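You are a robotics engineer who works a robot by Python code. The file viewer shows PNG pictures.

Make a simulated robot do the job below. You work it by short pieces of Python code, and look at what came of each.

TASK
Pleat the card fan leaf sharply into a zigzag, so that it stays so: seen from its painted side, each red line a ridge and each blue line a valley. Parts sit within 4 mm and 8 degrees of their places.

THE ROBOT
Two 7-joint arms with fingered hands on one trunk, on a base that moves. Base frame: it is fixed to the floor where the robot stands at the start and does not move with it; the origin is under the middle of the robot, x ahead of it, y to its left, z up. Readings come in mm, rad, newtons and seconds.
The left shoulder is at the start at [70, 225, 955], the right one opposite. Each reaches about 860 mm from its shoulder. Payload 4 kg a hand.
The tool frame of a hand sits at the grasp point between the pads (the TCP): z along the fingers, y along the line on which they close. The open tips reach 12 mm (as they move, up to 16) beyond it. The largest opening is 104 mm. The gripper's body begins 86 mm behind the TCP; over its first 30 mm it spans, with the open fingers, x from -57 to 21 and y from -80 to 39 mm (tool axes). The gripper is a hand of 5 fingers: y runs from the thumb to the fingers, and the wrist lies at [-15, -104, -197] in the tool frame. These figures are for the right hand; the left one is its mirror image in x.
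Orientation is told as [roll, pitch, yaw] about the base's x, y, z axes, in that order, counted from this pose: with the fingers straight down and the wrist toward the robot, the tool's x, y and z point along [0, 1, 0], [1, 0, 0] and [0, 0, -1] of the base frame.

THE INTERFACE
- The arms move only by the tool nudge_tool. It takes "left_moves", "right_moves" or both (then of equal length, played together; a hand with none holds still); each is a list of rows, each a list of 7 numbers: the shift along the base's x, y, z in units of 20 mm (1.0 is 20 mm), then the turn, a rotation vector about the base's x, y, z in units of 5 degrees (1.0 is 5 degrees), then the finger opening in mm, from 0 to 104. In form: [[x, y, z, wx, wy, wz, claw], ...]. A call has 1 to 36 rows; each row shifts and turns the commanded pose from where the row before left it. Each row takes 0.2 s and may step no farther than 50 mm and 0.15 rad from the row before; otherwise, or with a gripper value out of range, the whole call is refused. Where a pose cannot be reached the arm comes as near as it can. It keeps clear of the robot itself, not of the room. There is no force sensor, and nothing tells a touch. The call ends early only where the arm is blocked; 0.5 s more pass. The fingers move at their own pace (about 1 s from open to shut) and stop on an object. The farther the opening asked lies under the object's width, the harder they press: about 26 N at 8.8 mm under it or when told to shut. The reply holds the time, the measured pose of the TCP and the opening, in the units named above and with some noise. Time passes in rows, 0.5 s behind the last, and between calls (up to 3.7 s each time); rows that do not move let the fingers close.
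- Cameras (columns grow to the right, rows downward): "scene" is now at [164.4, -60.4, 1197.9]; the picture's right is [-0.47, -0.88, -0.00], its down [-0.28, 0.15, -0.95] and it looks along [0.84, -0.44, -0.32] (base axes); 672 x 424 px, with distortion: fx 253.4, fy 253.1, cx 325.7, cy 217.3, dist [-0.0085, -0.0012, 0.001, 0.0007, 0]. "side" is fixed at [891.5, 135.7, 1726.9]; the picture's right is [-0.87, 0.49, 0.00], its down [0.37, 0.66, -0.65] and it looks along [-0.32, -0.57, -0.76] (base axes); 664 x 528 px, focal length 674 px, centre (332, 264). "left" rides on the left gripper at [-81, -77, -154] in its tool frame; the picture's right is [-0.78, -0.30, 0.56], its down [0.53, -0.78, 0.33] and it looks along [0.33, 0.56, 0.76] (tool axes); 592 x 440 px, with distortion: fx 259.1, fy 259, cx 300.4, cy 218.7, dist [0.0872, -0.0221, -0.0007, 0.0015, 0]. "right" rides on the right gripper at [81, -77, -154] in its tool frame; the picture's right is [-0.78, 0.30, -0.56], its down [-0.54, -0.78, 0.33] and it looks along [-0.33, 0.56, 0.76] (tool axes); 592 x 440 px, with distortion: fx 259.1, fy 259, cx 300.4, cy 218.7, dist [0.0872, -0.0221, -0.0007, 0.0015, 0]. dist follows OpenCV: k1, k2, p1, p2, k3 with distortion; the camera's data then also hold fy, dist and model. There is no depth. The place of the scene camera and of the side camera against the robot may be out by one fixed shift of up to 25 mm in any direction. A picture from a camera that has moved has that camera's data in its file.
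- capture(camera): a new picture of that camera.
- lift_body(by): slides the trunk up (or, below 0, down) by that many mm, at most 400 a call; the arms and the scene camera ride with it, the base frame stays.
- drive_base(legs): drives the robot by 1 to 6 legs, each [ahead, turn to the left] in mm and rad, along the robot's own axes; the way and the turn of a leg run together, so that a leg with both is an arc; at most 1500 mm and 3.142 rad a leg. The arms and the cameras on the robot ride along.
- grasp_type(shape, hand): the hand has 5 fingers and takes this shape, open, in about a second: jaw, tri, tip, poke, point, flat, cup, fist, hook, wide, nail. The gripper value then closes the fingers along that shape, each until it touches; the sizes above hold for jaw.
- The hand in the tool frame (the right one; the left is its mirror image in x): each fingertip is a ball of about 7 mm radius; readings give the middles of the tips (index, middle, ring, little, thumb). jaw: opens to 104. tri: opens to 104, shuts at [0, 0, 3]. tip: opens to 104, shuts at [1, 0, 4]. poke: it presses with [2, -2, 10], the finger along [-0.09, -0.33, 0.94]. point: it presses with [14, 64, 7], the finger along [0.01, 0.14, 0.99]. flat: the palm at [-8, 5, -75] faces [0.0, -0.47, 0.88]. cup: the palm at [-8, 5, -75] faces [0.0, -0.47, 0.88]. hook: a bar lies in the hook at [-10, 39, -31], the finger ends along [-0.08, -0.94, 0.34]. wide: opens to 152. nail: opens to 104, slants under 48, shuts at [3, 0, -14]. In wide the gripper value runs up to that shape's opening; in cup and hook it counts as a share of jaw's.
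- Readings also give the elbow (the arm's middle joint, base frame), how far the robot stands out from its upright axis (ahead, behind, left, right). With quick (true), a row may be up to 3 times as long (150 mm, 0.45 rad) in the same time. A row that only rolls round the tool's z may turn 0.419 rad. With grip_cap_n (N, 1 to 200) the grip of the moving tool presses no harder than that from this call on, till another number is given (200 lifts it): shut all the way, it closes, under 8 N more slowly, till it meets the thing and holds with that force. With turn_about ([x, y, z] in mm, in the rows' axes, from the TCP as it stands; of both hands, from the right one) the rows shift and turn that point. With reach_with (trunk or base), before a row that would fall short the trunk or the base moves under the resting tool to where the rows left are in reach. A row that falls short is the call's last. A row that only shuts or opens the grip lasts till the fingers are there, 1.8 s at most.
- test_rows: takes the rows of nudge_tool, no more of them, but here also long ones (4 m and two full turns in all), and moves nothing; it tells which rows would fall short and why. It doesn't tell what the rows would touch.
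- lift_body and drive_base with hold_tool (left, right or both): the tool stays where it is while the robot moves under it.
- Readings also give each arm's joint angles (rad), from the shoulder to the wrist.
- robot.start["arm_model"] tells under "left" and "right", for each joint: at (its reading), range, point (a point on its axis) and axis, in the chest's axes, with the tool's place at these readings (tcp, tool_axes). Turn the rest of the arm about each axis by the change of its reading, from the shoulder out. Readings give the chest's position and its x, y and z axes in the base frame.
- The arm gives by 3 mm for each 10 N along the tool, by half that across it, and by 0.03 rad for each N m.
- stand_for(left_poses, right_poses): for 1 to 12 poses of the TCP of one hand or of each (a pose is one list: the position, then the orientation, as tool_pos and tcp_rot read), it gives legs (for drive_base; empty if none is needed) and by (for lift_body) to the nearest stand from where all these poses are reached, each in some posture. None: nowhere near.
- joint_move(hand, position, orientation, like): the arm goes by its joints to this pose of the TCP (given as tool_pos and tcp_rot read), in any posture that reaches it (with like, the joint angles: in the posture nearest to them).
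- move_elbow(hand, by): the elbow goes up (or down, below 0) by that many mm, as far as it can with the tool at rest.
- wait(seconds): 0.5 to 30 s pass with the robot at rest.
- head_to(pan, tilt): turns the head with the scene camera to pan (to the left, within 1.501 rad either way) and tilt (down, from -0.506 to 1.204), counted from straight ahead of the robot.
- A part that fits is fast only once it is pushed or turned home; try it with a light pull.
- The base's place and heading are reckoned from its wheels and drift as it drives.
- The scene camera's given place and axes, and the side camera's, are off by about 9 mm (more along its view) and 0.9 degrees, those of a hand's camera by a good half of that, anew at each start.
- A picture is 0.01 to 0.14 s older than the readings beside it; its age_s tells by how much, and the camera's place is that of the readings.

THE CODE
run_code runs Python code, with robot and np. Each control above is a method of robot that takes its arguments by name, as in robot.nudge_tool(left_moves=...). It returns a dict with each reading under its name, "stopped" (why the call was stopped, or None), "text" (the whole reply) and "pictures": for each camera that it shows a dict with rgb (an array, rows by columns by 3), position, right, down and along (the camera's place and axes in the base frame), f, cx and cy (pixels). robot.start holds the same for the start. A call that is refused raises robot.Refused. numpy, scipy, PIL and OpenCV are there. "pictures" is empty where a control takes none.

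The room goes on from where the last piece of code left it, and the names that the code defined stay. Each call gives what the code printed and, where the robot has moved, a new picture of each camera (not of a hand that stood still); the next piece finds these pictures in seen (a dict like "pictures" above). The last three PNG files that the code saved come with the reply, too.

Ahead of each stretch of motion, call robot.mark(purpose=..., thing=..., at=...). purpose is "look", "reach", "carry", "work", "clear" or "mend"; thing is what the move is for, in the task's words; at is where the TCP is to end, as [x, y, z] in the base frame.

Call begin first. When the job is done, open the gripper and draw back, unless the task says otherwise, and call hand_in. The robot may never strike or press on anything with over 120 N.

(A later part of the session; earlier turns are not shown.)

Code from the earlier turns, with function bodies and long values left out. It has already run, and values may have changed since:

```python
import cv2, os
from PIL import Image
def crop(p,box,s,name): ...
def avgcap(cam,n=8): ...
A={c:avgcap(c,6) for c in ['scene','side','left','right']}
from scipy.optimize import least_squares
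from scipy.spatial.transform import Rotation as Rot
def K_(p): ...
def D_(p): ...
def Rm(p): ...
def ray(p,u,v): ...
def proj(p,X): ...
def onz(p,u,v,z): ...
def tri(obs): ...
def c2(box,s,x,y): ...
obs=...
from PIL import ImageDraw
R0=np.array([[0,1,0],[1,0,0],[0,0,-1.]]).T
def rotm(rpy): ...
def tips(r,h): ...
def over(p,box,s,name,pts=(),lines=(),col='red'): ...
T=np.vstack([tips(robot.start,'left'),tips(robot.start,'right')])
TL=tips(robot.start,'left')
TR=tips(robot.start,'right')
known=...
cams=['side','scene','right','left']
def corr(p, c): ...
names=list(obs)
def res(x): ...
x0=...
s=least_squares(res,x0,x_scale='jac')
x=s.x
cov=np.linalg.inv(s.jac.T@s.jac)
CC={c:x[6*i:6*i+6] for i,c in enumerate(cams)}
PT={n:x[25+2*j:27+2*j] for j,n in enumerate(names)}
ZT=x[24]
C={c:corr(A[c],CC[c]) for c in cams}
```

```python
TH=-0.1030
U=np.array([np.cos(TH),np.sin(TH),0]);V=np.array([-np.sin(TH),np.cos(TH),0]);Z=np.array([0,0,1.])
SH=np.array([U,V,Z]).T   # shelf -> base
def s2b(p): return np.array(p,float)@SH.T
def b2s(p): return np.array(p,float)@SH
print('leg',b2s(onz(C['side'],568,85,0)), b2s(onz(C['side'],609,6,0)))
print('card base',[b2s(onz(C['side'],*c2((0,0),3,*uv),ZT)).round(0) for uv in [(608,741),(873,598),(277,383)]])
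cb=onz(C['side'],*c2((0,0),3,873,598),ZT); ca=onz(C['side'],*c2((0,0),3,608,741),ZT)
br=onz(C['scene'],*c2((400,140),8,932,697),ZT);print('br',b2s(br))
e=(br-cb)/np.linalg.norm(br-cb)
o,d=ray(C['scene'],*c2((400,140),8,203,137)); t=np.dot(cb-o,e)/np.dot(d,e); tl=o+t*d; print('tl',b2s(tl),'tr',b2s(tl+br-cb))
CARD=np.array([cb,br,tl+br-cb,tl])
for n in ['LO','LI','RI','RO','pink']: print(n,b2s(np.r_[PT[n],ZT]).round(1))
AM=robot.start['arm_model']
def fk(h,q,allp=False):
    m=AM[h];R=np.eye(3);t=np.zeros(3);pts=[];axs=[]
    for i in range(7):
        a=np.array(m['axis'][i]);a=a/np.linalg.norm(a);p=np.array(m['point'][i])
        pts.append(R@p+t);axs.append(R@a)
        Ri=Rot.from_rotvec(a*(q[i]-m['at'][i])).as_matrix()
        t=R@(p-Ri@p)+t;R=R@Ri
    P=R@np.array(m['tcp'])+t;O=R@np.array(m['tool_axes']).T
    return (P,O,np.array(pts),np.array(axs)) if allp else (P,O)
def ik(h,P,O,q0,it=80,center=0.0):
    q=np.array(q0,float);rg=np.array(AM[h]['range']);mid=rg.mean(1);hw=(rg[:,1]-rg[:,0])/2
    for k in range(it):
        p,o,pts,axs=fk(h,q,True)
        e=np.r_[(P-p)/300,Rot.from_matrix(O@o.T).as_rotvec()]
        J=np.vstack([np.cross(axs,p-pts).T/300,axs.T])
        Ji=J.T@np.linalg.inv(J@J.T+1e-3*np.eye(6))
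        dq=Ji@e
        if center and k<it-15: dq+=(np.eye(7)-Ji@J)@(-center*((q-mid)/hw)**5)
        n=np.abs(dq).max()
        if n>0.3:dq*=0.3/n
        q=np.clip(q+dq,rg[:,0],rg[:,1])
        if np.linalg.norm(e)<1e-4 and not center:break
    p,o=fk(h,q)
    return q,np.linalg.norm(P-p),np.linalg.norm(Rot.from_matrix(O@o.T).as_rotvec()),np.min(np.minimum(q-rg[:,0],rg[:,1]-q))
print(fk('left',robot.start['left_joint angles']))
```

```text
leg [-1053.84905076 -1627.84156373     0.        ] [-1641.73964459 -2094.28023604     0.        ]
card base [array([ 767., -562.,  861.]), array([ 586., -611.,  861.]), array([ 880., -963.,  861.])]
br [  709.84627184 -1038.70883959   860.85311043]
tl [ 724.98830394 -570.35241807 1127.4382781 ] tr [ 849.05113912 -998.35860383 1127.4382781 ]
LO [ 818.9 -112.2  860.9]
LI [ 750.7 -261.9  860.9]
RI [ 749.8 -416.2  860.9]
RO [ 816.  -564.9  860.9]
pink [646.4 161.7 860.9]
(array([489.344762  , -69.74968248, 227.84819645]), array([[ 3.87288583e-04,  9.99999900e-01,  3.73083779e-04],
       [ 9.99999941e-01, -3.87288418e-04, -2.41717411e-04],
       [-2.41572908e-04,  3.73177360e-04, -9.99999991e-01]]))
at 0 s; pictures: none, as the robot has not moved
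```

```python
def Rz(a): return Rot.from_euler('z',a,degrees=True).as_matrix()
def Ry(a): return Rot.from_euler('y',a,degrees=True).as_matrix()
def Rx(a): return Rot.from_euler('x',a,degrees=True).as_matrix()
def er(a): return np.array([np.cos(np.radians(a)),np.sin(np.radians(a)),0])
AP0=np.array([715.6,-338.8,ZT]);AP1=np.array([743,-190,ZT])
def down(y): return Rz(y)@R0
def pinchO(a): return Rz(a-180)@Ry(-90)@R0
def chk(h,poses,base,lift,q0):
    Rb=Rz(base[2]);ob=np.array([base[0],base[1],955+lift]);q=np.array(q0);out=[]
    for P,O in poses:
        q,ep,eo,m=ik(h,Rb.T@(P-ob),Rb.T@O,q,60,0.15)
        el=Rb@fk(h,q,True)[2][3]+ob
        out.append((round(ep),round(eo,2),round(m,2),el.round(0).tolist(),q.round(1).tolist()))
    return out
def slide(psi,r,gam,n=5):
    return [(AP0+(AP1-AP0)*t+r*er(psi-132*t)+Z*10,down(gam-132*t)) for t in np.linspace(0,1,n)]
pin=[(AP1+233*er(a)+Z*z,pinchO(a)) for a,z in [(168,0),(180,50),(192,0)]]
pk=[(AP1+190*er(196)+Z*10-down(y)@np.array([14,64,0]),down(y)) for y in (50,70,90)]
for base,lift in [((90,-450,0),150),((110,-430,0),100)]:
    print(base,lift)
    for o in chk('left',slide(30,150,30)+pin,base,lift,robot.start['left_joint angles']): print('  L',o)
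    for o in chk('right',pk,base,lift,robot.start['right_joint angles']): print('  R',o)
```

```text
(90, -450, 0) 150
  L (0, np.float64(0.0), np.float64(0.69), [482.0, -149.0, 1113.0], [1.6, 0.3, -1.8, 0.9, -2.0, 1.2, -1.9])
  L (0, np.float64(0.0), np.float64(0.41), [485.0, -166.0, 1098.0], [1.6, 0.2, -1.7, 0.7, -1.8, 0.9, -2.6])
  L (16, np.float64(0.41), np.float64(0.0), [485.0, -173.0, 1075.0], [1.5, 0.2, -1.4, 0.6, -1.6, 0.9, -3.0])
  L (43, np.float64(1.11), np.float64(0.0), [486.0, -191.0, 1060.0], [1.4, 0.2, -1.1, 0.5, -1.5, 1.3, -3.0])
  L (64, np.float64(1.68), np.float64(0.0), [487.0, -203.0, 1063.0], [1.4, 0.1, -1.0, 0.4, -1.5, 1.6, -3.0])
  L (0, np.float64(0.0), np.float64(0.0), [29.0, -66.0, 847.0], [-0.5, 0.5, 0.1, 1.9, -2.8, -0.9, -3.0])
  L (9, np.float64(0.24), np.float64(0.0), [3.0, -179.0, 818.0], [-0.6, 0.1, 0.1, 2.1, -2.9, -0.6, -3.0])
  L (31, np.float64(0.56), np.float64(0.0), [18.0, -283.0, 812.0], [-0.5, -0.2, 0.0, 1.9, -2.9, -0.8, -3.0])
  R (0, np.float64(0.0), np.float64(0.54), [488.0, -700.0, 1076.0], [1.5, 0.1, -1.6, 1.8, 1.0, -1.1, 0.9])
  R (0, np.float64(0.0), np.float64(0.59), [483.0, -717.0, 1047.0], [1.4, 0.2, -1.5, 1.7, 1.2, -1.0, 0.3])
  R (0, np.float64(0.0), np.float64(0.53), [481.0, -699.0, 1029.0], [1.3, 0.1, -1.4, 1.5, 1.5, -1.1, -0.3])
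(110, -430, 0) 100
  L (0, np.float64(0.0), np.float64(0.72), [497.0, -121.0, 1095.0], [1.7, 0.3, -1.8, 1.0, -2.0, 1.3, -1.8])
  L (0, np.float64(0.0), np.float64(0.53), [501.0, -131.0, 1079.0], [1.7, 0.3, -1.7, 0.9, -1.8, 1.0, -2.5])
  L (9, np.float64(0.22), np.float64(0.0), [502.0, -132.0, 1054.0], [1.6, 0.3, -1.5, 0.8, -1.6, 1.0, -3.0])
  L (33, np.float64(0.87), np.float64(0.0), [501.0, -138.0, 1016.0], [1.4, 0.3, -1.1, 0.8, -1.6, 1.3, -3.0])
  L (52, np.float64(1.36), np.float64(0.0), [498.0, -140.0, 995.0], [1.3, 0.2, -0.9, 0.8, -1.5, 1.7, -3.0])
  L (0, np.float64(0.0), np.float64(0.0), [19.0, -60.0, 805.0], [-0.6, 0.4, 0.1, 2.1, -2.8, -0.7, -3.0])
  L (9, np.float64(0.3), np.float64(0.0), [4.0, -174.0, 777.0], [-0.6, 0.1, 0.1, 2.3, -2.9, -0.5, -3.0])
  L (32, np.float64(0.64), np.float64(0.0), [13.0, -280.0, 780.0], [-0.6, -0.2, -0.1, 2.1, -2.9, -0.7, -3.0])
  R (0, np.float64(0.0), np.float64(0.58), [507.0, -699.0, 1074.0], [1.6, 0.2, -1.6, 1.9, 1.1, -1.2, 1.0])
  R (0, np.float64(0.0), np.float64(0.66), [504.0, -719.0, 1037.0], [1.5, 0.3, -1.5, 1.8, 1.3, -1.1, 0.4])
  R (0, np.float64(0.0), np.float64(0.61), [504.0, -704.0, 1011.0], [1.4, 0.2, -1.3, 1.6, 1.6, -1.1, -0.2])
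at 0 s; pictures: none, as the robot has not moved
```

```python
qLn=np.array(robot.start['left_joint angles'])+np.array([0,0,0,0,np.pi,0,np.pi]);qLn[5]*=-1
print(fk('left',qLn))
for base,lift in [((90,-450,0),150),((110,-400,0),120),((110,-350,0),150)]:
    print(base,lift)
    for o in chk('left',slide(30,150,30)+pin,base,lift,qLn): print('  L',o)
    for o in chk('right',pk,base,lift,robot.start['right_joint angles']): print('  R',o)
```

```text
(array([489.25953114, -69.63970345, 227.82347504]), array([[ 4.68612005e-04,  9.99999836e-01,  4.44383285e-04],
       [ 9.99999898e-01, -4.68580091e-04, -2.74407494e-04],
       [-2.74199235e-04,  4.44511815e-04, -9.99999954e-01]]))
(90, -450, 0) 150
  L (0, np.float64(0.0), np.float64(0.7), [480.0, -146.0, 1080.0], [1.5, 0.3, -1.5, 0.9, 0.9, -1.3, 1.2])
  L (0, np.float64(0.0), np.float64(0.63), [483.0, -168.0, 1062.0], [1.4, 0.2, -1.3, 0.7, 1.0, -1.0, 0.5])
  L (0, np.float64(0.0), np.float64(0.6), [482.0, -176.0, 1051.0], [1.4, 0.2, -1.1, 0.7, 1.3, -1.0, -0.3])
  L (0, np.float64(0.0), np.float64(0.66), [476.0, -158.0, 1036.0], [1.3, 0.3, -1.0, 0.8, 1.5, -1.3, -0.8])
  L (0, np.float64(0.0), np.float64(0.48), [464.0, -116.0, 1035.0], [1.3, 0.4, -1.1, 0.9, 1.8, -1.5, -1.3])
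  L (0, np.float64(0.0), np.float64(0.15), [96.0, -293.0, 788.0], [-0.2, -0.2, 0.7, 1.9, 2.3, -1.1, -2.0])
  L (0, np.float64(0.0), np.float64(0.03), [48.0, -338.0, 815.0], [-0.4, -0.4, 0.4, 2.2, 2.4, -0.8, -2.3])
  L (0, np.float64(0.01), np.float64(0.0), [30.0, -351.0, 828.0], [-0.5, -0.4, 0.2, 2.0, 2.8, -0.8, -3.0])
  R (0, np.float64(0.0), np.float64(0.54), [488.0, -700.0, 1076.0], [1.5, 0.1, -1.6, 1.8, 1.0, -1.1, 0.9])
  R (0, np.float64(0.0), np.float64(0.59), [483.0, -717.0, 1047.0], [1.4, 0.2, -1.5, 1.7, 1.2, -1.0, 0.3])
  R (0, np.float64(0.0), np.float64(0.53), [481.0, -699.0, 1029.0], [1.3, 0.1, -1.4, 1.5, 1.5, -1.1, -0.3])
(110, -400, 0) 120
  L (0, np.float64(0.0), np.float64(0.63), [504.0, -110.0, 1072.0], [1.6, 0.3, -1.6, 1.0, 0.9, -1.4, 1.3])
  L (0, np.float64(0.0), np.float64(0.61), [506.0, -125.0, 1049.0], [1.5, 0.2, -1.4, 0.8, 1.0, -1.1, 0.6])
  L (0, np.float64(0.0), np.float64(0.59), [505.0, -130.0, 1034.0], [1.4, 0.2, -1.2, 0.8, 1.3, -1.1, -0.1])
  L (0, np.float64(0.0), np.float64(0.64), [500.0, -113.0, 1018.0], [1.4, 0.2, -1.1, 0.9, 1.5, -1.2, -0.7])
  L (0, np.float64(0.0), np.float64(0.52), [489.0, -75.0, 1015.0], [1.4, 0.4, -1.1, 1.1, 1.8, -1.5, -1.1])
  L (0, np.float64(0.0), np.float64(0.11), [68.0, -259.0, 776.0], [-0.4, -0.3, 0.5, 2.1, 2.4, -1.0, -2.1])
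  L (0, np.float64(0.0), np.float64(0.0), [28.0, -300.0, 809.0], [-0.6, -0.4, 0.2, 2.3, 2.4, -0.7, -2.5])
  L (8, np.float64(0.11), np.float64(0.0), [16.0, -303.0, 818.0], [-0.6, -0.4, 0.0, 2.1, 2.7, -0.8, -3.0])
  R (0, np.float64(0.0), np.float64(0.5), [502.0, -699.0, 1073.0], [1.6, 0.3, -1.6, 2.0, 1.0, -1.1, 1.0])
  R (0, np.float64(0.0), np.float64(0.63), [495.0, -718.0, 1041.0], [1.5, 0.3, -1.5, 1.9, 1.3, -1.1, 0.3])
  R (0, np.float64(0.0), np.float64(0.7), [496.0, -703.0, 1016.0], [1.4, 0.3, -1.3, 1.7, 1.6, -1.1, -0.3])
(110, -350, 0) 150
  L (0, np.float64(0.0), np.float64(0.52), [509.0, -105.0, 1083.0], [1.5, 0.1, -1.6, 0.9, 0.9, -1.4, 1.4])
  L (0, np.float64(0.0), np.float64(0.47), [508.0, -120.0, 1065.0], [1.4, 0.1, -1.4, 0.7, 1.0, -1.1, 0.7])
  L (0, np.float64(0.0), np.float64(0.46), [506.0, -124.0, 1053.0], [1.4, 0.1, -1.2, 0.7, 1.2, -1.0, -0.1])
  L (0, np.float64(0.0), np.float64(0.52), [503.0, -103.0, 1037.0], [1.3, 0.1, -1.1, 0.8, 1.5, -1.2, -0.7])
  L (0, np.float64(0.0), np.float64(0.58), [495.0, -62.0, 1029.0], [1.3, 0.2, -1.1, 1.0, 1.7, -1.4, -1.1])
  L (0, np.float64(0.0), np.float64(0.51), [143.0, 126.0, 893.0], [-0.2, 0.9, -0.8, 2.0, 1.0, 1.2, -0.7])
  L (0, np.float64(0.0), np.float64(0.33), [123.0, 68.0, 843.0], [-0.3, 0.7, -0.8, 2.2, 1.0, 1.1, -1.1])
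  L (0, np.float64(0.0), np.float64(0.59), [116.0, -32.0, 794.0], [-0.2, 0.3, -0.8, 1.9, 0.9, 1.2, -1.2])
  R (0, np.float64(0.0), np.float64(0.4), [484.0, -701.0, 1071.0], [1.5, 0.5, -1.6, 2.1, 1.0, -1.1, 0.9])
  R (0, np.float64(0.0), np.float64(0.55), [473.0, -715.0, 1047.0], [1.4, 0.5, -1.5, 2.0, 1.2, -1.0, 0.3])
  R (0, np.float64(0.0), np.float64(0.77), [477.0, -697.0, 1026.0], [1.3, 0.4, -1.3, 1.7, 1.6, -1.1, -0.3])
at 0 s; pictures: none, as the robot has not moved
```

```python
robot.mark(purpose="look",thing="the floor on the way to the fan leaf",at=list(robot.start['right_tool_pos']))
r=robot.head_to(pan=-1.4,tilt=0.55)
print(r['text'])
```

```text
time_s: 1.6
left_tool_pos: [489.6, -69.5, 1183.0]
left_tcp_rot: [-0.002, 0.001, 0.001]
left_grip_width: 103.6
left_shape: jaw
left_fingertips: [[-5.8, 57.8, 2.8], [12.3, 59.6, 4.4], [29.0, 60.4, -0.4], [42.9, 57.1, -18.3], [0.4, -59.2, 1.6]]
left_joint angles: [2.402, -0.082, -1.347, 0.86, -1.564, 1.848, -2.178]
left_elbow: [285.3, 179.3, 1199.3]
right_tool_pos: [427.2, -434.8, 1171.9]
right_tcp_rot: [0.0, -0.001, 0.0]
right_grip_width: 103.7
right_shape: jaw
right_fingertips: [[6.6, 57.6, 3.3], [-10.8, 58.8, 4.1], [-27.9, 58.9, 0.7], [-42.9, 57.6, -19.1], [-0.9, -59.5, 1.6]]
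right_joint angles: [2.449, 1.051, -1.349, 1.295, 1.569, -2.011, 0.255]
right_elbow: [181.0, -502.0, 1096.5]
trunk travel left (down, up): [-450.0, 490.0]
robot x, y, heading: [-0.4, 0.7, -0.001]
stands out: [566.0, 270.0, 308.0, 569.0]
chest position: [-0.2, -0.4, 955.0]
chest axes: [[1.0, 0.0, -0.0001], [0.0, 1.0, 0.0002], [0.0001, -0.0002, 1.0]]
head pan, tilt: [-1.401, 0.55]
at 2 s; pictures: scene, side
```

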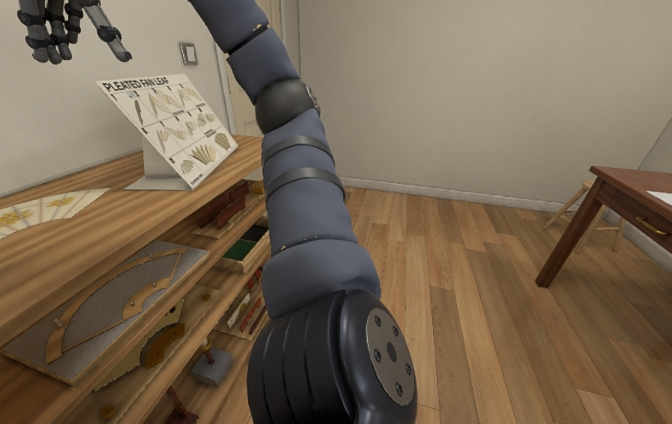

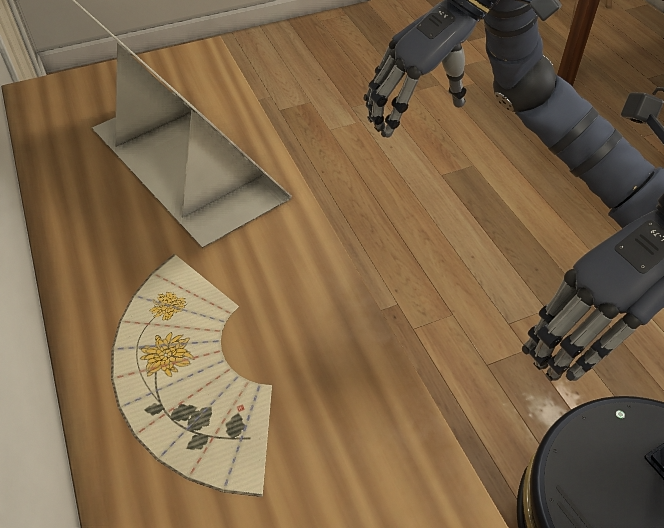

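```python
LOG=[]
def keep(r,tag=''):
    global last
    last=r;LOG.append((tag,r))
    if r.get('stopped'): print('STOPPED',r['stopped'])
    return r
A1=dict(seen)
robot.mark(purpose="reach",thing="fan leaf",at=[538,-528,1313])
keep(robot.lift_body(by=130))
r=keep(robot.drive_base(legs=[[0,-1.429],[412,0],[0,1.326]]))
r=keep(robot.head_to(pan=0.0,tilt=0.68))
print(r['text'])
```

```text
time_s: 15.3
left_tool_pos: [524.4, -533.7, 1312.3]
left_tcp_rot: [0.001, 0.0, -0.111]
left_grip_width: 103.6
left_shape: jaw
left_fingertips: [[-5.8, 57.8, 2.8], [12.3, 59.6, 4.4], [29.0, 60.4, -0.4], [42.9, 57.1, -18.3], [0.4, -59.2, 1.6]]
left_joint angles: [2.405, -0.084, -1.351, 0.853, -1.562, 1.847, -2.182]
left_elbow: [350.0, -263.5, 1328.7]
right_tool_pos: [422.3, -891.0, 1301.4]
right_tcp_rot: [0.0, 0.002, -0.109]
right_grip_width: 103.7
right_shape: jaw
right_fingertips: [[6.6, 57.6, 3.3], [-10.8, 58.8, 4.1], [-27.9, 58.9, 0.7], [-42.9, 57.6, -19.1], [-0.9, -59.5, 1.6]]
right_joint angles: [2.445, 1.049, -1.342, 1.292, 1.566, -2.012, 0.253]
right_elbow: [171.1, -928.2, 1226.1]
trunk travel left (down, up): [-579.0, 361.0]
robot x, y, heading: [45.0, -411.7, -0.107]
stands out: [566.0, 270.0, 308.0, 569.0]
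chest position: [43.9, -410.5, 1084.3]
chest axes: [[0.9939, -0.1106, -0.0001], [0.1106, 0.9939, 0.0002], [0.0001, -0.0002, 1.0]]
head pan, tilt: [-0.002, 0.679]
at 15 s; pictures: scene, right, left, side
```

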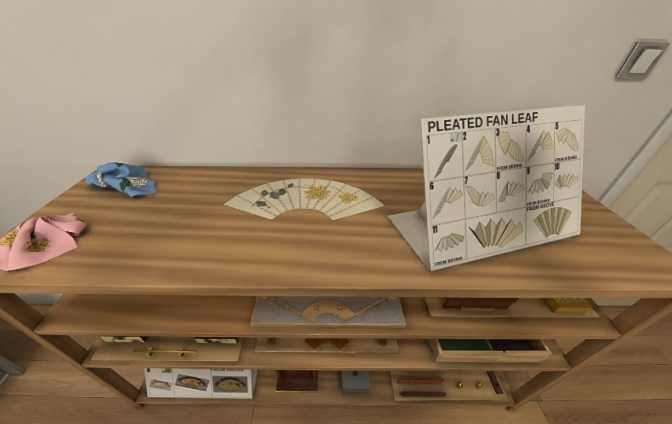

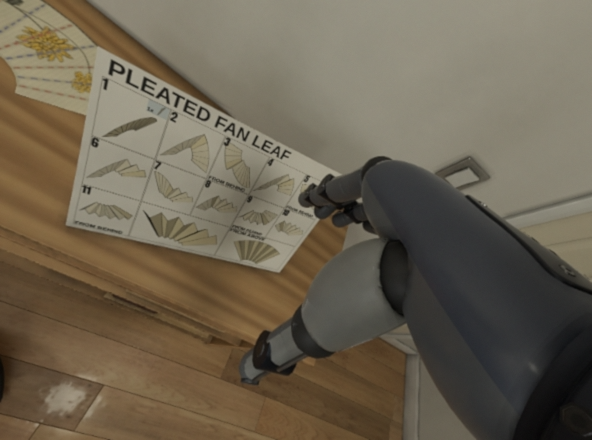

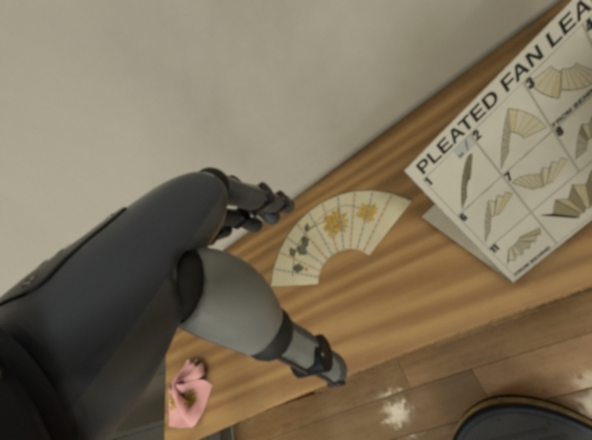

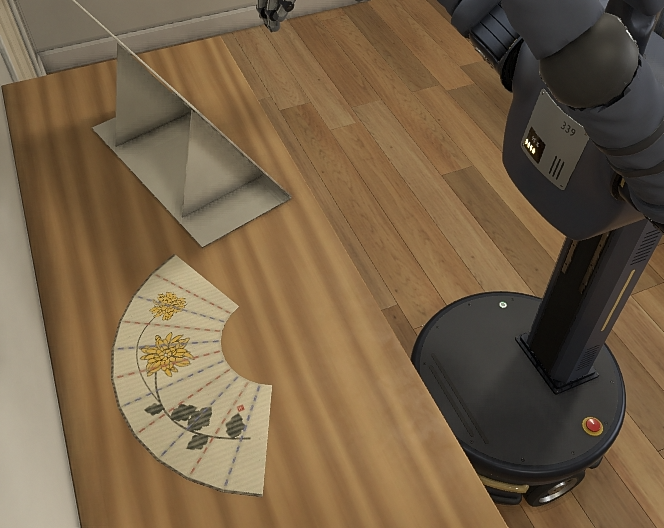

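```python
B={c:avgcap(c,8) for c in ['scene','side','left','right']}
def undist_pts(p,pts):
    return cv2.undistortPoints(np.array(pts,float)[:,None],K_(p),D_(p))[:,0]
def rect(p,quad,W,H):
    n=undist_pts(p,quad);Hm=cv2.getPerspectiveTransform(np.float32([[0,0],[W,0],[W,H],[0,H]]),np.float32(n))
    g=np.stack(np.meshgrid(np.arange(W),np.arange(H)),-1).reshape(-1,1,2).astype(np.float32)
    m=cv2.perspectiveTransform(g,Hm)[:,0].astype(float)
    uv=cv2.projectPoints(np.c_[m,np.ones(len(m))],np.zeros(3),np.zeros(3),K_(p),D_(p))[0].reshape(H,W,2).astype(np.float32)
    return cv2.remap(p['rgb'],uv[...,0],uv[...,1],cv2.INTER_LANCZOS4)
def sharp(im,s=5,a=1.2):
    f=im.astype(np.float32);return np.clip(f+a*(f-cv2.GaussianBlur(f,(0,0),s)),0,255).astype(np.uint8)
Image.fromarray(sharp(rect(B['right'],[(98,46),(338,175),(280,272),(66,225)],1300,900),6,1.5)).save('a.png')
Image.fromarray(sharp(rect(B['scene'],[(421,119),(584,105),(580,234),(431,270)],1300,900),6,0.8)).save('b.png')
crop(sharp(B['left']['rgb'],1.5,1.5),(400,50,592,290),5,'c.png')
```

```text
at 15 s; pictures: a.png, b.png, c.png
```

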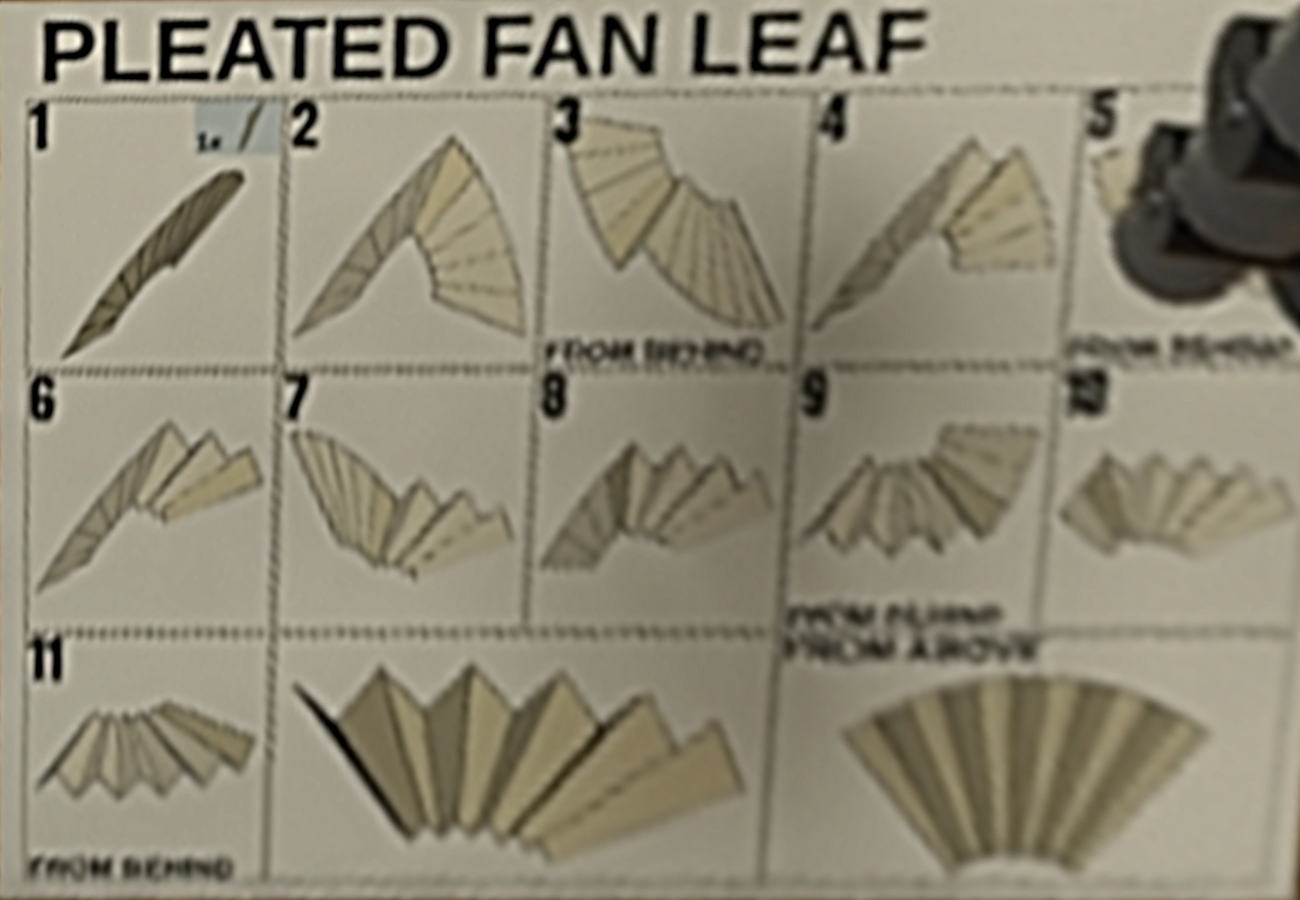

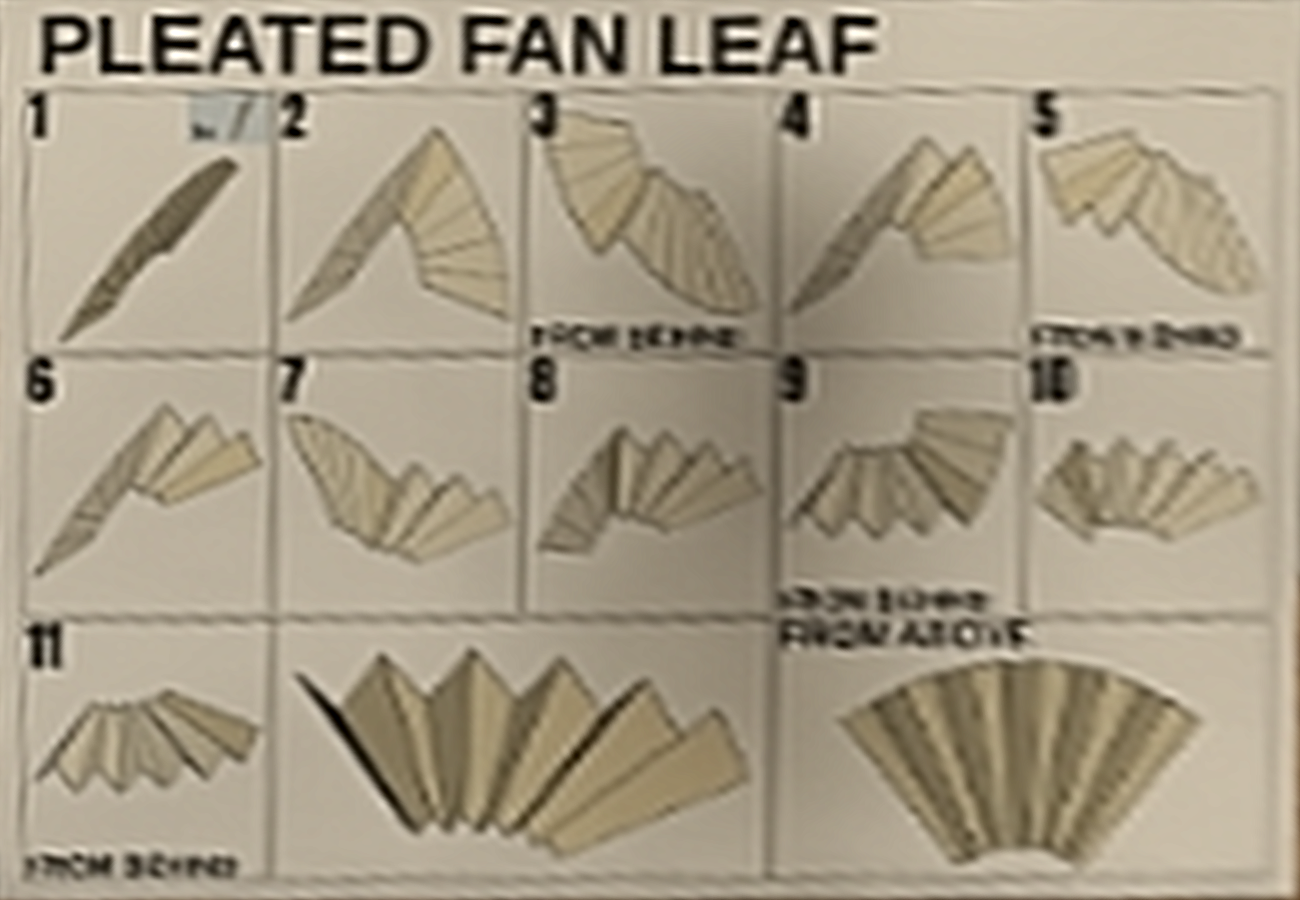

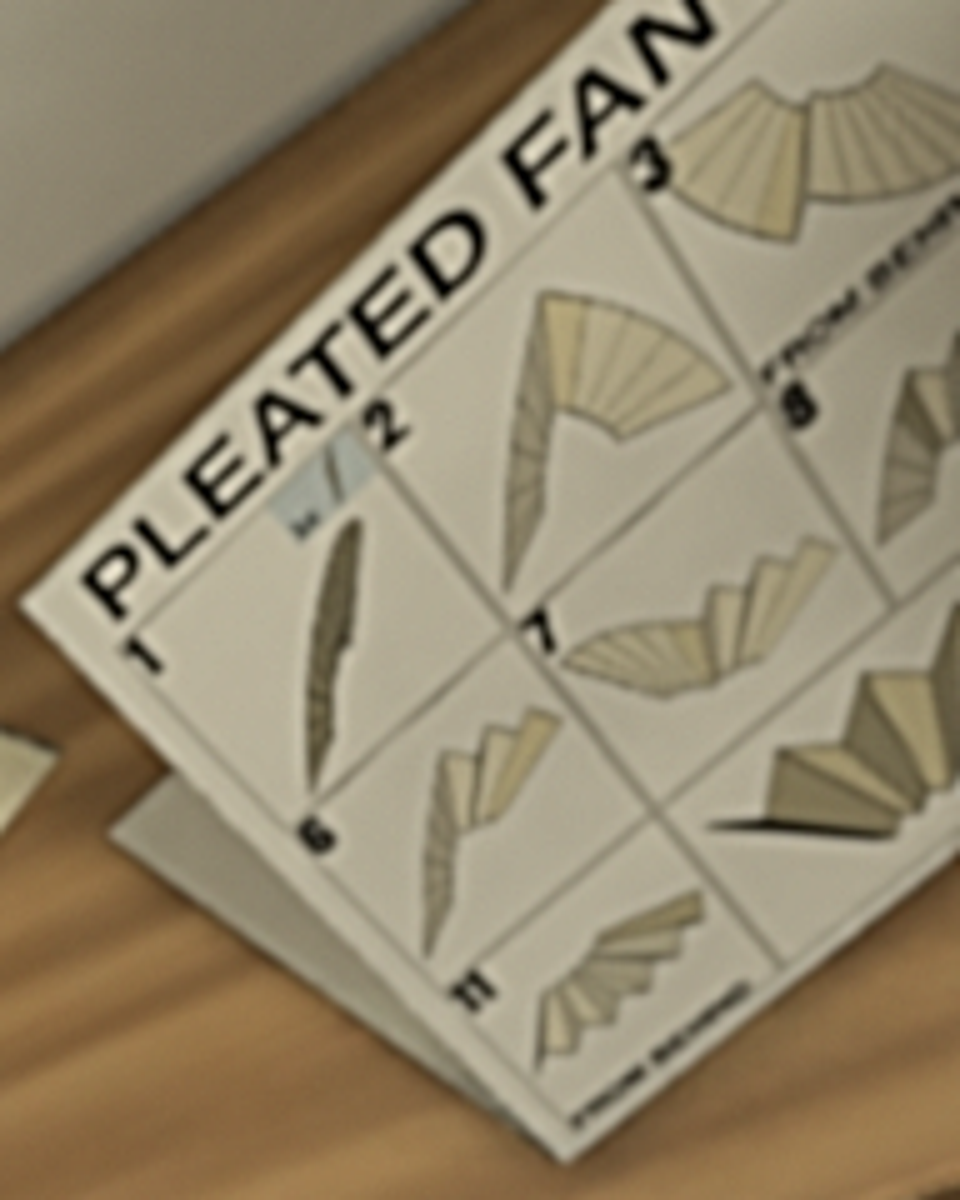

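```python
def plane_img(p,org,yaw,box,res,z=None):
    # image of the plane: columns = -y_local, rows = -x_local ; box=(xmin,xmax,ymin,ymax) ; org, yaw in base frame
    xs=np.arange(box[1],box[0],-res);ys=np.arange(box[3],box[2],-res)
    Xg,Yg=np.meshgrid(xs,ys,indexing='ij')
    Pl=np.stack([Xg,Yg,0*Xg],-1).reshape(-1,3)@Rz(yaw).T+org
    uv=fproj(p,Pl).reshape(len(xs),len(ys),2).astype(np.float32)
    return cv2.remap(p['rgb'],uv[...,0],uv[...,1],cv2.INTER_CUBIC)
def fproj(p,X):
    c=(np.atleast_2d(X)-p['position'])@Rm(p).T
    x=c[:,0]/c[:,2];y=c[:,1]/c[:,2];k1,k2,p1,p2,k3=D_(p);r2=x*x+y*y
    f=1+k1*r2+k2*r2**2+k3*r2**3
    xd=x*f+2*p1*x*y+p2*(r2+2*x*x);yd=y*f+p1*(r2+2*y*y)+2*p2*x*y
    o=np.c_[p['f']*xd+p['cx'],p.get('fy',p['f'])*yd+p['cy']]
    o[(c[:,2]<1)|(r2>3.2)]=-1e4
    return o
BOX=(10,270,-245,245);RES=0.4
Cs=corr(B['side'],CC['side'])
org0=s2b(AP0);im=plane_img(Cs,org0,np.degrees(TH),BOX,RES)
I=Image.fromarray(im);d=ImageDraw.Draw(I)
def l2p(x,y): return ((BOX[3]-y)/RES,(BOX[1]-x)/RES)
for k in range(12):
    a=66-12*k
    for rr in (84.5,248):
        x_,y_=l2p(*(rr*er(a))[:2]);d.ellipse([x_-2,y_-2,x_+2,y_+2],outline='lime')
I.save('a.png')
Image.fromarray(plane_img(corr(B['scene'],CC['scene']),org0,np.degrees(TH),BOX,RES)).save('b.png')
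Image.fromarray(plane_img(corr(B['left'],CC['left']),org0,np.degrees(TH),BOX,RES)).save('c.png')
```

```text
at 15 s; pictures: a.png, b.png, c.png
```

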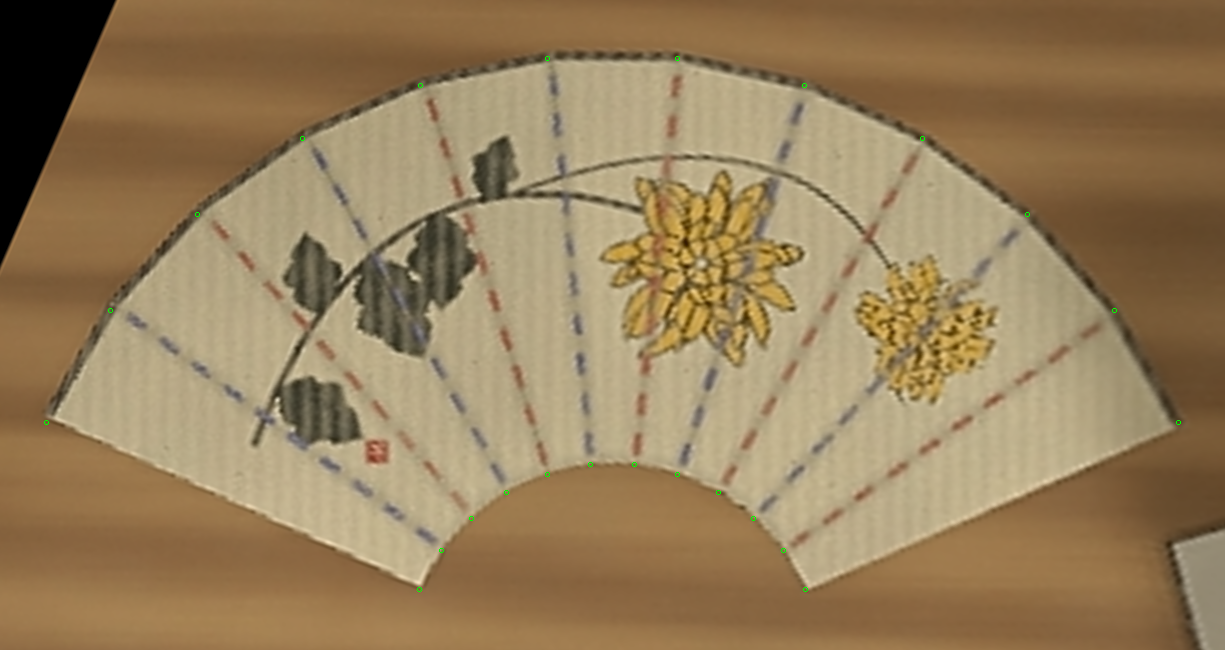

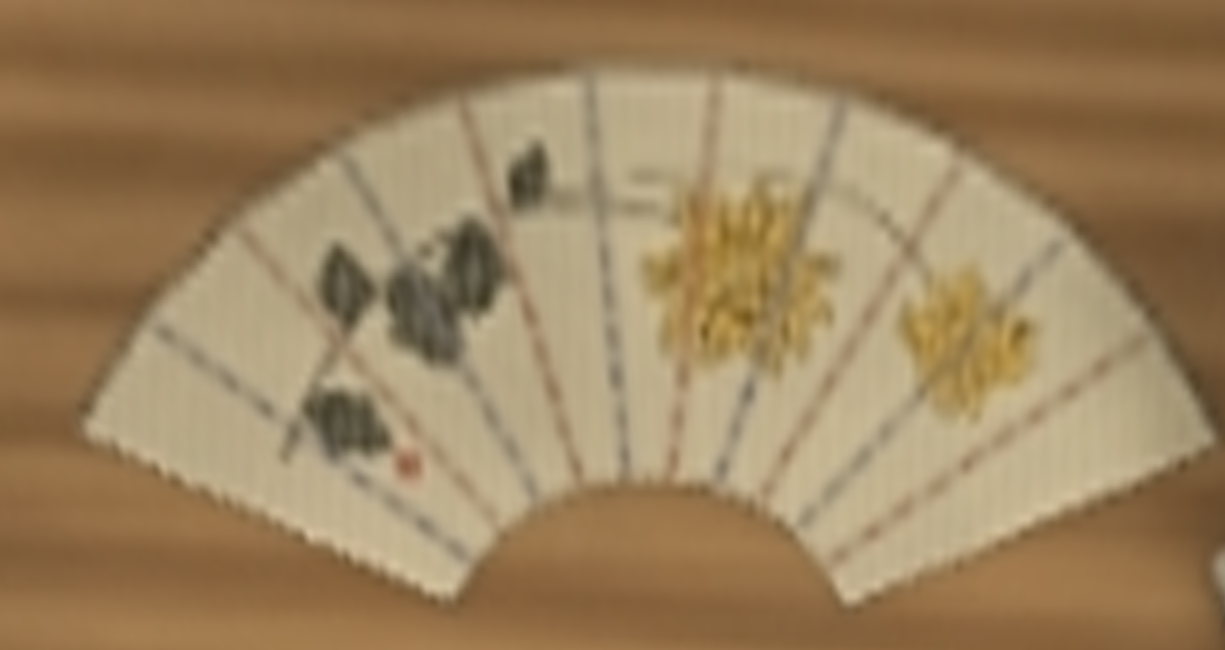

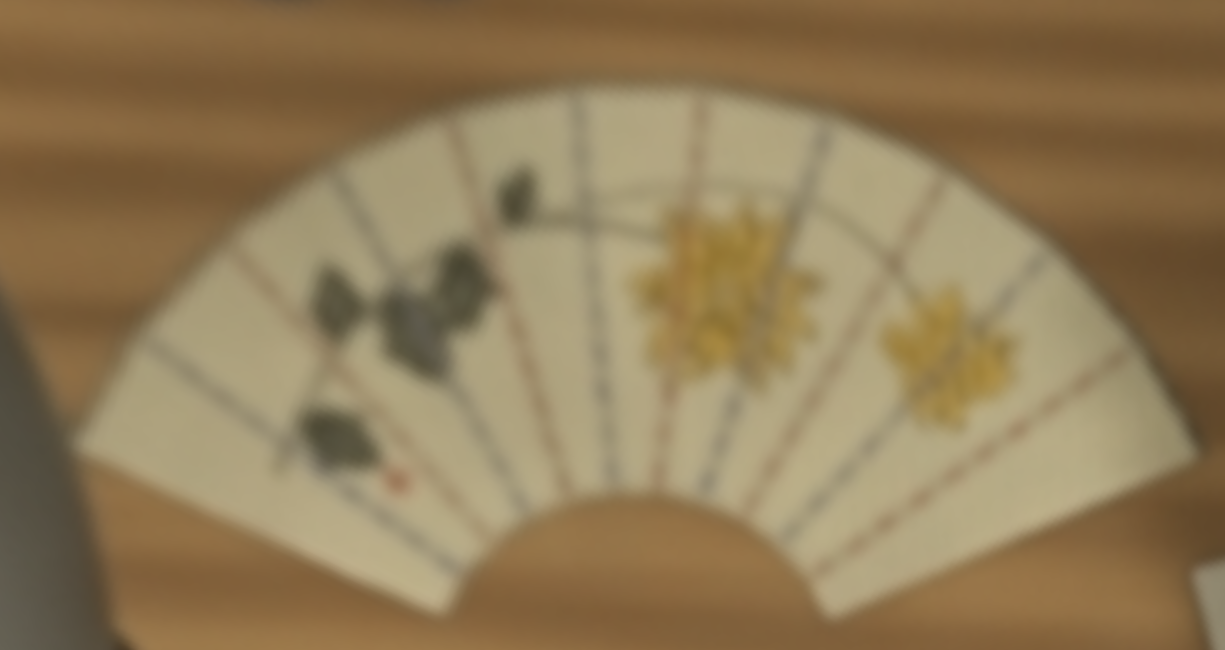

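```python
RI,RO=85.,250.
org0=s2b(AP0+np.array([1.0,-0.4,0]));yaw0=np.degrees(TH)-0.15
TPL=plane_img(Cs,org0,yaw0,BOX,RES)
xs=np.arange(BOX[1],BOX[0],-RES);ys=np.arange(BOX[3],BOX[2],-RES);XG,YG=np.meshgrid(xs,ys,indexing='ij')
RG=np.hypot(XG,YG);AG=np.degrees(np.arctan2(YG,XG))
def feat(im,s):
    f=im.astype(np.float32);g=f[...,2]*0.6+f[...,1]*0.4
    return cv2.GaussianBlur(g,(0,0),s)
def lmask(a0=-66,a1=66,r0=RI,r1=RO,m=6):
    M=((RG>r0)&(RG<r1)&(AG>a0)&(AG<a1)).astype(np.uint8)
    if m>0: M=cv2.dilate(M,np.ones((int(2*m/RES)|1,)*2,np.uint8))
    return M
def match(p,org,yaw,mask,mode=cv2.MOTION_HOMOGRAPHY,blurs=(16,8,4),tb=0):
    im=plane_img(p,org,yaw,BOX,RES)
    W=np.eye(3,dtype=np.float32)
    for i,s_ in enumerate(blurs):
        md=cv2.MOTION_EUCLIDEAN if i==0 else mode
        Wi=W.copy() if md==cv2.MOTION_HOMOGRAPHY else W[:2].copy()
        # template := picture, input := template with mask
        cc,Wi=cv2.findTransformECC(feat(im,s_),feat(TPL,np.hypot(s_,tb)),Wi,md,(3,60,1e-5),mask,1)
        W=Wi if md==cv2.MOTION_HOMOGRAPHY else np.vstack([Wi,[0,0,1]]).astype(np.float32)
    return np.linalg.inv(W),cc
def corresp(p,org,yaw,Wm,L):
    px=np.array([[*l2p(*l[:2]),1] for l in L])@Wm.T;px=px[:,:2]/px[:,2:]
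    Pl=np.c_[BOX[1]-px[:,1]*RES,BOX[3]-px[:,0]*RES,np.zeros(len(px))]
    return fproj(p,Pl@Rz(yaw).T+org)
def grid(a0,a1,r0=100,r1=235): return np.array([rr*er(a) for a in np.linspace(a0,a1,3) for rr in (r0,r1)])
VIEWS=[]  # (camera name, picture, set, leaf-state id, leaf pts, pixels)
def addview(cam,p,st,lid,org,yaw,a0=-66,a1=66,m=5,tb=3):
    pc=corr(p,CC[cam]);Wm,cc=match(pc,org,yaw,lmask(a0,a1,m=m),tb=tb)
    L=grid(a0+4,a1-4);uv=corresp(pc,org,yaw,Wm,L)
    VIEWS.append((cam,p,st,lid,L,uv));print(cam,st,round(cc,3),(uv-fproj(pc,L@Rz(yaw).T+org)).round(1).tolist())
addview('side',A['side'],0,0,org0,yaw0,tb=0)
addview('scene',A['scene'],0,0,org0,yaw0,tb=4)
addview('right',A['right'],0,0,org0,yaw0,-28,66)
addview('left',A['left'],0,0,org0,yaw0,6,66)
o1=org0+s2b([-8,-12,0])
addview('scene',B['scene'],1,0,o1,yaw0)
addview('left',B['left'],1,0,o1,yaw0,-66,60)
crop(B['right'],(0,0,130,130),6,'a.png');crop(B['side'],(230,0,330,50),8,'b.png')
```

```text
side 0 0.995 [[-0.1, 0.1], [0.1, 0.0], [-0.0, 0.0], [0.0, 0.0], [-0.1, 0.0], [-0.1, 0.1]]
scene 0 0.969 [[-0.2, -0.3], [0.0, -0.3], [-0.1, -0.2], [-0.1, -0.2], [-0.1, -0.3], [-0.0, -0.2]]
right 0 0.987 [[-0.0, -0.2], [0.1, 0.2], [-0.1, -0.1], [-0.3, -0.1], [0.1, -0.3], [-0.4, -0.2]]
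left 0 0.982 [[-0.7, -0.4], [-0.3, -0.4], [-0.7, -0.5], [-0.6, 0.1], [-0.7, -0.7], [-0.4, -0.0]]
scene 1 0.986 [[1.2, -0.4], [2.0, -0.4], [0.8, -0.5], [1.0, -0.7], [0.4, -0.6], [0.1, -0.7]]
left 1 0.979 [[-0.5, 1.9], [-0.0, 1.6], [-0.5, 1.7], [-0.2, 1.3], [-0.6, 1.7], [-0.4, 1.5]]
at 15 s; pictures: a.png, b.png
```

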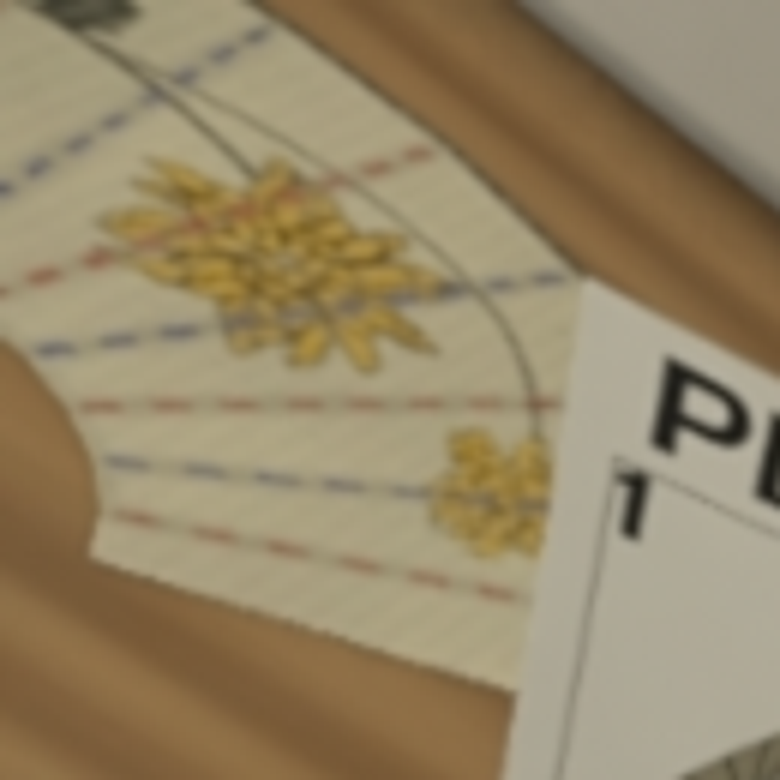

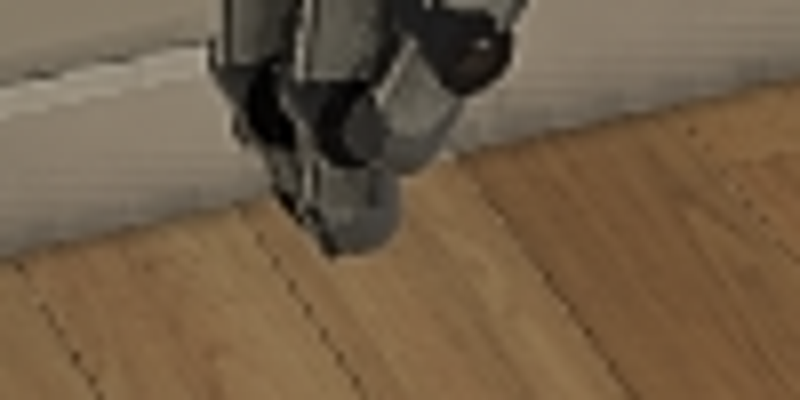

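```python
KN=[(c,A[c],0,X,uv,(2 if c!='scene' else 1.2)) for c,X,uv in known]
PTS=[]   # free table points: (name,cam,pic,set,uv)
for n in ['cardA','cardB','tabFR']:
    for c,uv in obs[n].items(): PTS.append((n,c,A[c],0,uv))
PTS+=[('cardB','scene',B['scene'],1,(431,270)),('cardB','right',B['right'],1,(66,225.5)),('cardB','left',B['left'],1,c2((400,50),5,566,1165)),('cardA','left',B['left'],1,c2((400,50),5,108,832))]
VIEWS.append(('right',B['right'],1,0,None,None))
def t2l(x_,y_): return np.array([BOX[1]-y_*RES-1.0,BOX[3]-x_*RES+0.4,0])
VIEWS[-1]=('right',B['right'],1,0,np.array([t2l(700,263),RI*er(-66)]),np.array([c2((0,0),6,290,262),c2((0,0),6,90,557)]))
LEAF={0:np.array([*o1[:2],yaw0])}
DR=np.array([-10,-10,0.]);SC=1.0;ZM=[]
FP={n:PT[n]-10 for n in ['cardA','cardB','tabFR']}
def todr(p,d):
    q=dict(p);R_=Rz(d[2]);c0=np.array([700,-400,0.]);q['position']=R_@(np.array(p['position'])-c0)+c0+np.array([d[0],d[1],0])
    for k in('right','down','along'): q[k]=R_@p[k]
    return q
def camf(cam,p,st=1,CCx=None,d=None):
    CCx=CC if CCx is None else CCx; d=DR if d is None else d
    q=corr(p,CCx[cam])
    return todr(q,d) if (st==0 or cam=='side') else q
def ba(verbose=True):
    global CC,DR,ZT,SC
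    ids=list(LEAF);fn=list(FP)
    def un(x):
        Cx={c:x[6*i:6*i+6] for i,c in enumerate(cams)}
        return Cx,x[24],x[25:28],x[28],{k:x[29+3*j:32+3*j] for j,k in enumerate(ids)},{n:x[29+3*len(ids)+2*j:][:2] for j,n in enumerate(fn)}
    def f(x,rep=False):
        Cx,z,d,sc,Lf,Fp=un(x);r=[]
        for cam,p,st,lid,L,uv in VIEWS:
            e=(fproj(camf(cam,p,st,Cx,d),sc*L@Rz(Lf[lid][2]).T+np.array([*Lf[lid][:2],z]))-uv)
            if rep: print(cam,st,lid,np.sqrt((e**2).mean()).round(2),e.mean(0).round(2))
            r+=list(e.ravel()/(0.3 if cam=='side' else 0.6))
        for cam,p,st,X,uv,sg in KN:
            X_=X if st==1 else Rz(d[2])@(X-[700,-400,0])+[700+d[0],-400+d[1],0]
            e=fproj(camf(cam,p,st,Cx,d),X_)[0]-uv;r+=list(e/sg)
            if rep: print(' kn',cam,st,e.round(1),end='')
        for n,cam,p,st,uv in PTS:
            e=fproj(camf(cam,p,st,Cx,d),np.r_[Fp[n],z])[0]-uv;r+=list(e/0.8)
            if rep: print(' pt',n,cam,e.round(1),end='')
        for i,c in enumerate(cams):
            s_=(14,.012) if i<2 else (4.5,.007)
            r+=list(x[6*i:6*i+3]/s_[0])+list(x[6*i+3:6*i+6]/s_[1])
        for zm,sg in ZM: r.append((z-zm)/sg)
        return np.array(r)
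    x0=np.r_[np.concatenate([CC[c] for c in cams]),ZT,DR,SC,np.concatenate([LEAF[k] for k in ids]),np.concatenate([FP[n] for n in fn])]
    s=least_squares(f,x0,x_scale='jac',loss='soft_l1');Cx,ZT,DR,SC,Lf,Fp=un(s.x);CC=Cx;LEAF.update(Lf);FP.update(Fp)
    sd=np.sqrt(np.diag(np.linalg.inv(s.jac.T@s.jac)))
    if verbose: f(s.x,True);print()
    print('cost',s.cost,'ZT',ZT,sd[24],'drift',DR.round(2),'scale',SC,sd[28])
    for c in cams: print(c,CC[c][:3].round(1),np.degrees(CC[c][3:]).round(2))
    for j,k in enumerate(ids): print('leaf',k,b2s([*LEAF[k][:2],0]).round(1),round(LEAF[k][2]-np.degrees(TH),2),sd[29+3*j:32+3*j].round(2))
ba()
def chest(r=None):
    r=r or last
    return np.array(r['chest position']),np.array(r['chest axes']).T
print(chest())
```

```text
side 0 0 0.11 [-0.01 -0.02]
scene 0 0 0.33 [ 0.12 -0.36]
right 0 0 0.25 [-0.26 -0.  ]
left 0 0 0.26 [-0.1  -0.05]
scene 1 0 0.41 [-0.28  0.36]
left 1 0 0.23 [ 0.06 -0.06]
right 1 0 0.57 [ 0.55 -0.03]
 kn side 0 [-0.7  0.3] kn side 0 [0.9 1.4] kn side 0 [1.4 1. ] kn side 0 [1.3 1.5] kn scene 0 [1.1 0.9] kn scene 0 [-0.9 -0.1] kn scene 0 [ 0.  -0.6] kn scene 0 [ 0.1 -2.3] kn scene 0 [0.8 1.2] kn scene 0 [2.1 0.8] kn right 0 [-0.5  0.1] kn right 0 [-0.1 -0.6] kn right 0 [0.3 0.6] kn right 0 [4.3 1.7] kn left 0 [0.9 1. ] kn left 0 [0.5 0.4] kn left 0 [-0.3  0.5] kn left 0 [-1.4 -0.1] pt cardA side [-0.4  0.9] pt cardA scene [ 0.  -0.3] pt cardA right [0.2 0.3] pt cardB side [ 0.5 -1.4] pt cardB scene [ 0.2 -0.3] pt tabFR side [-0.   0.4] pt tabFR scene [ 0.3 -1. ] pt cardB scene [-2.8  0.9] pt cardB right [ 0.2 -0.7] pt cardB left [ 0.1 -0.4] pt cardA left [0.5 0.7]
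cost 29.50994115673159 ZT 867.3686370272662 2.327170476778965 drift [-12.66 -12.66  -0.08] scale 0.9953042670645501 0.0048257081233491796
side [ 6.   2.1 -0.5] [-0.36  0.12  0.56]
scene [-0.1 15.2 -9.2] [ 0.45  0.4  -0.49]
right [ 6.6  4.1 13.7] [0.07 0.14 0.14]
left [-2.5  0.3  7.6] [ 0.29 -0.05 -0.12]
leaf 0 [ 706.6 -352.7    0. ] -0.42 [1.89 1.35 0.26]
(array([  43.9, -410.5, 1084.3]), array([[ 9.939e-01,  1.106e-01,  1.000e-04],
       [-1.106e-01,  9.939e-01, -2.000e-04],
       [-1.000e-04,  2.000e-04,  1.000e+00]]))
at 15 s; pictures: none, as the robot has not moved
```

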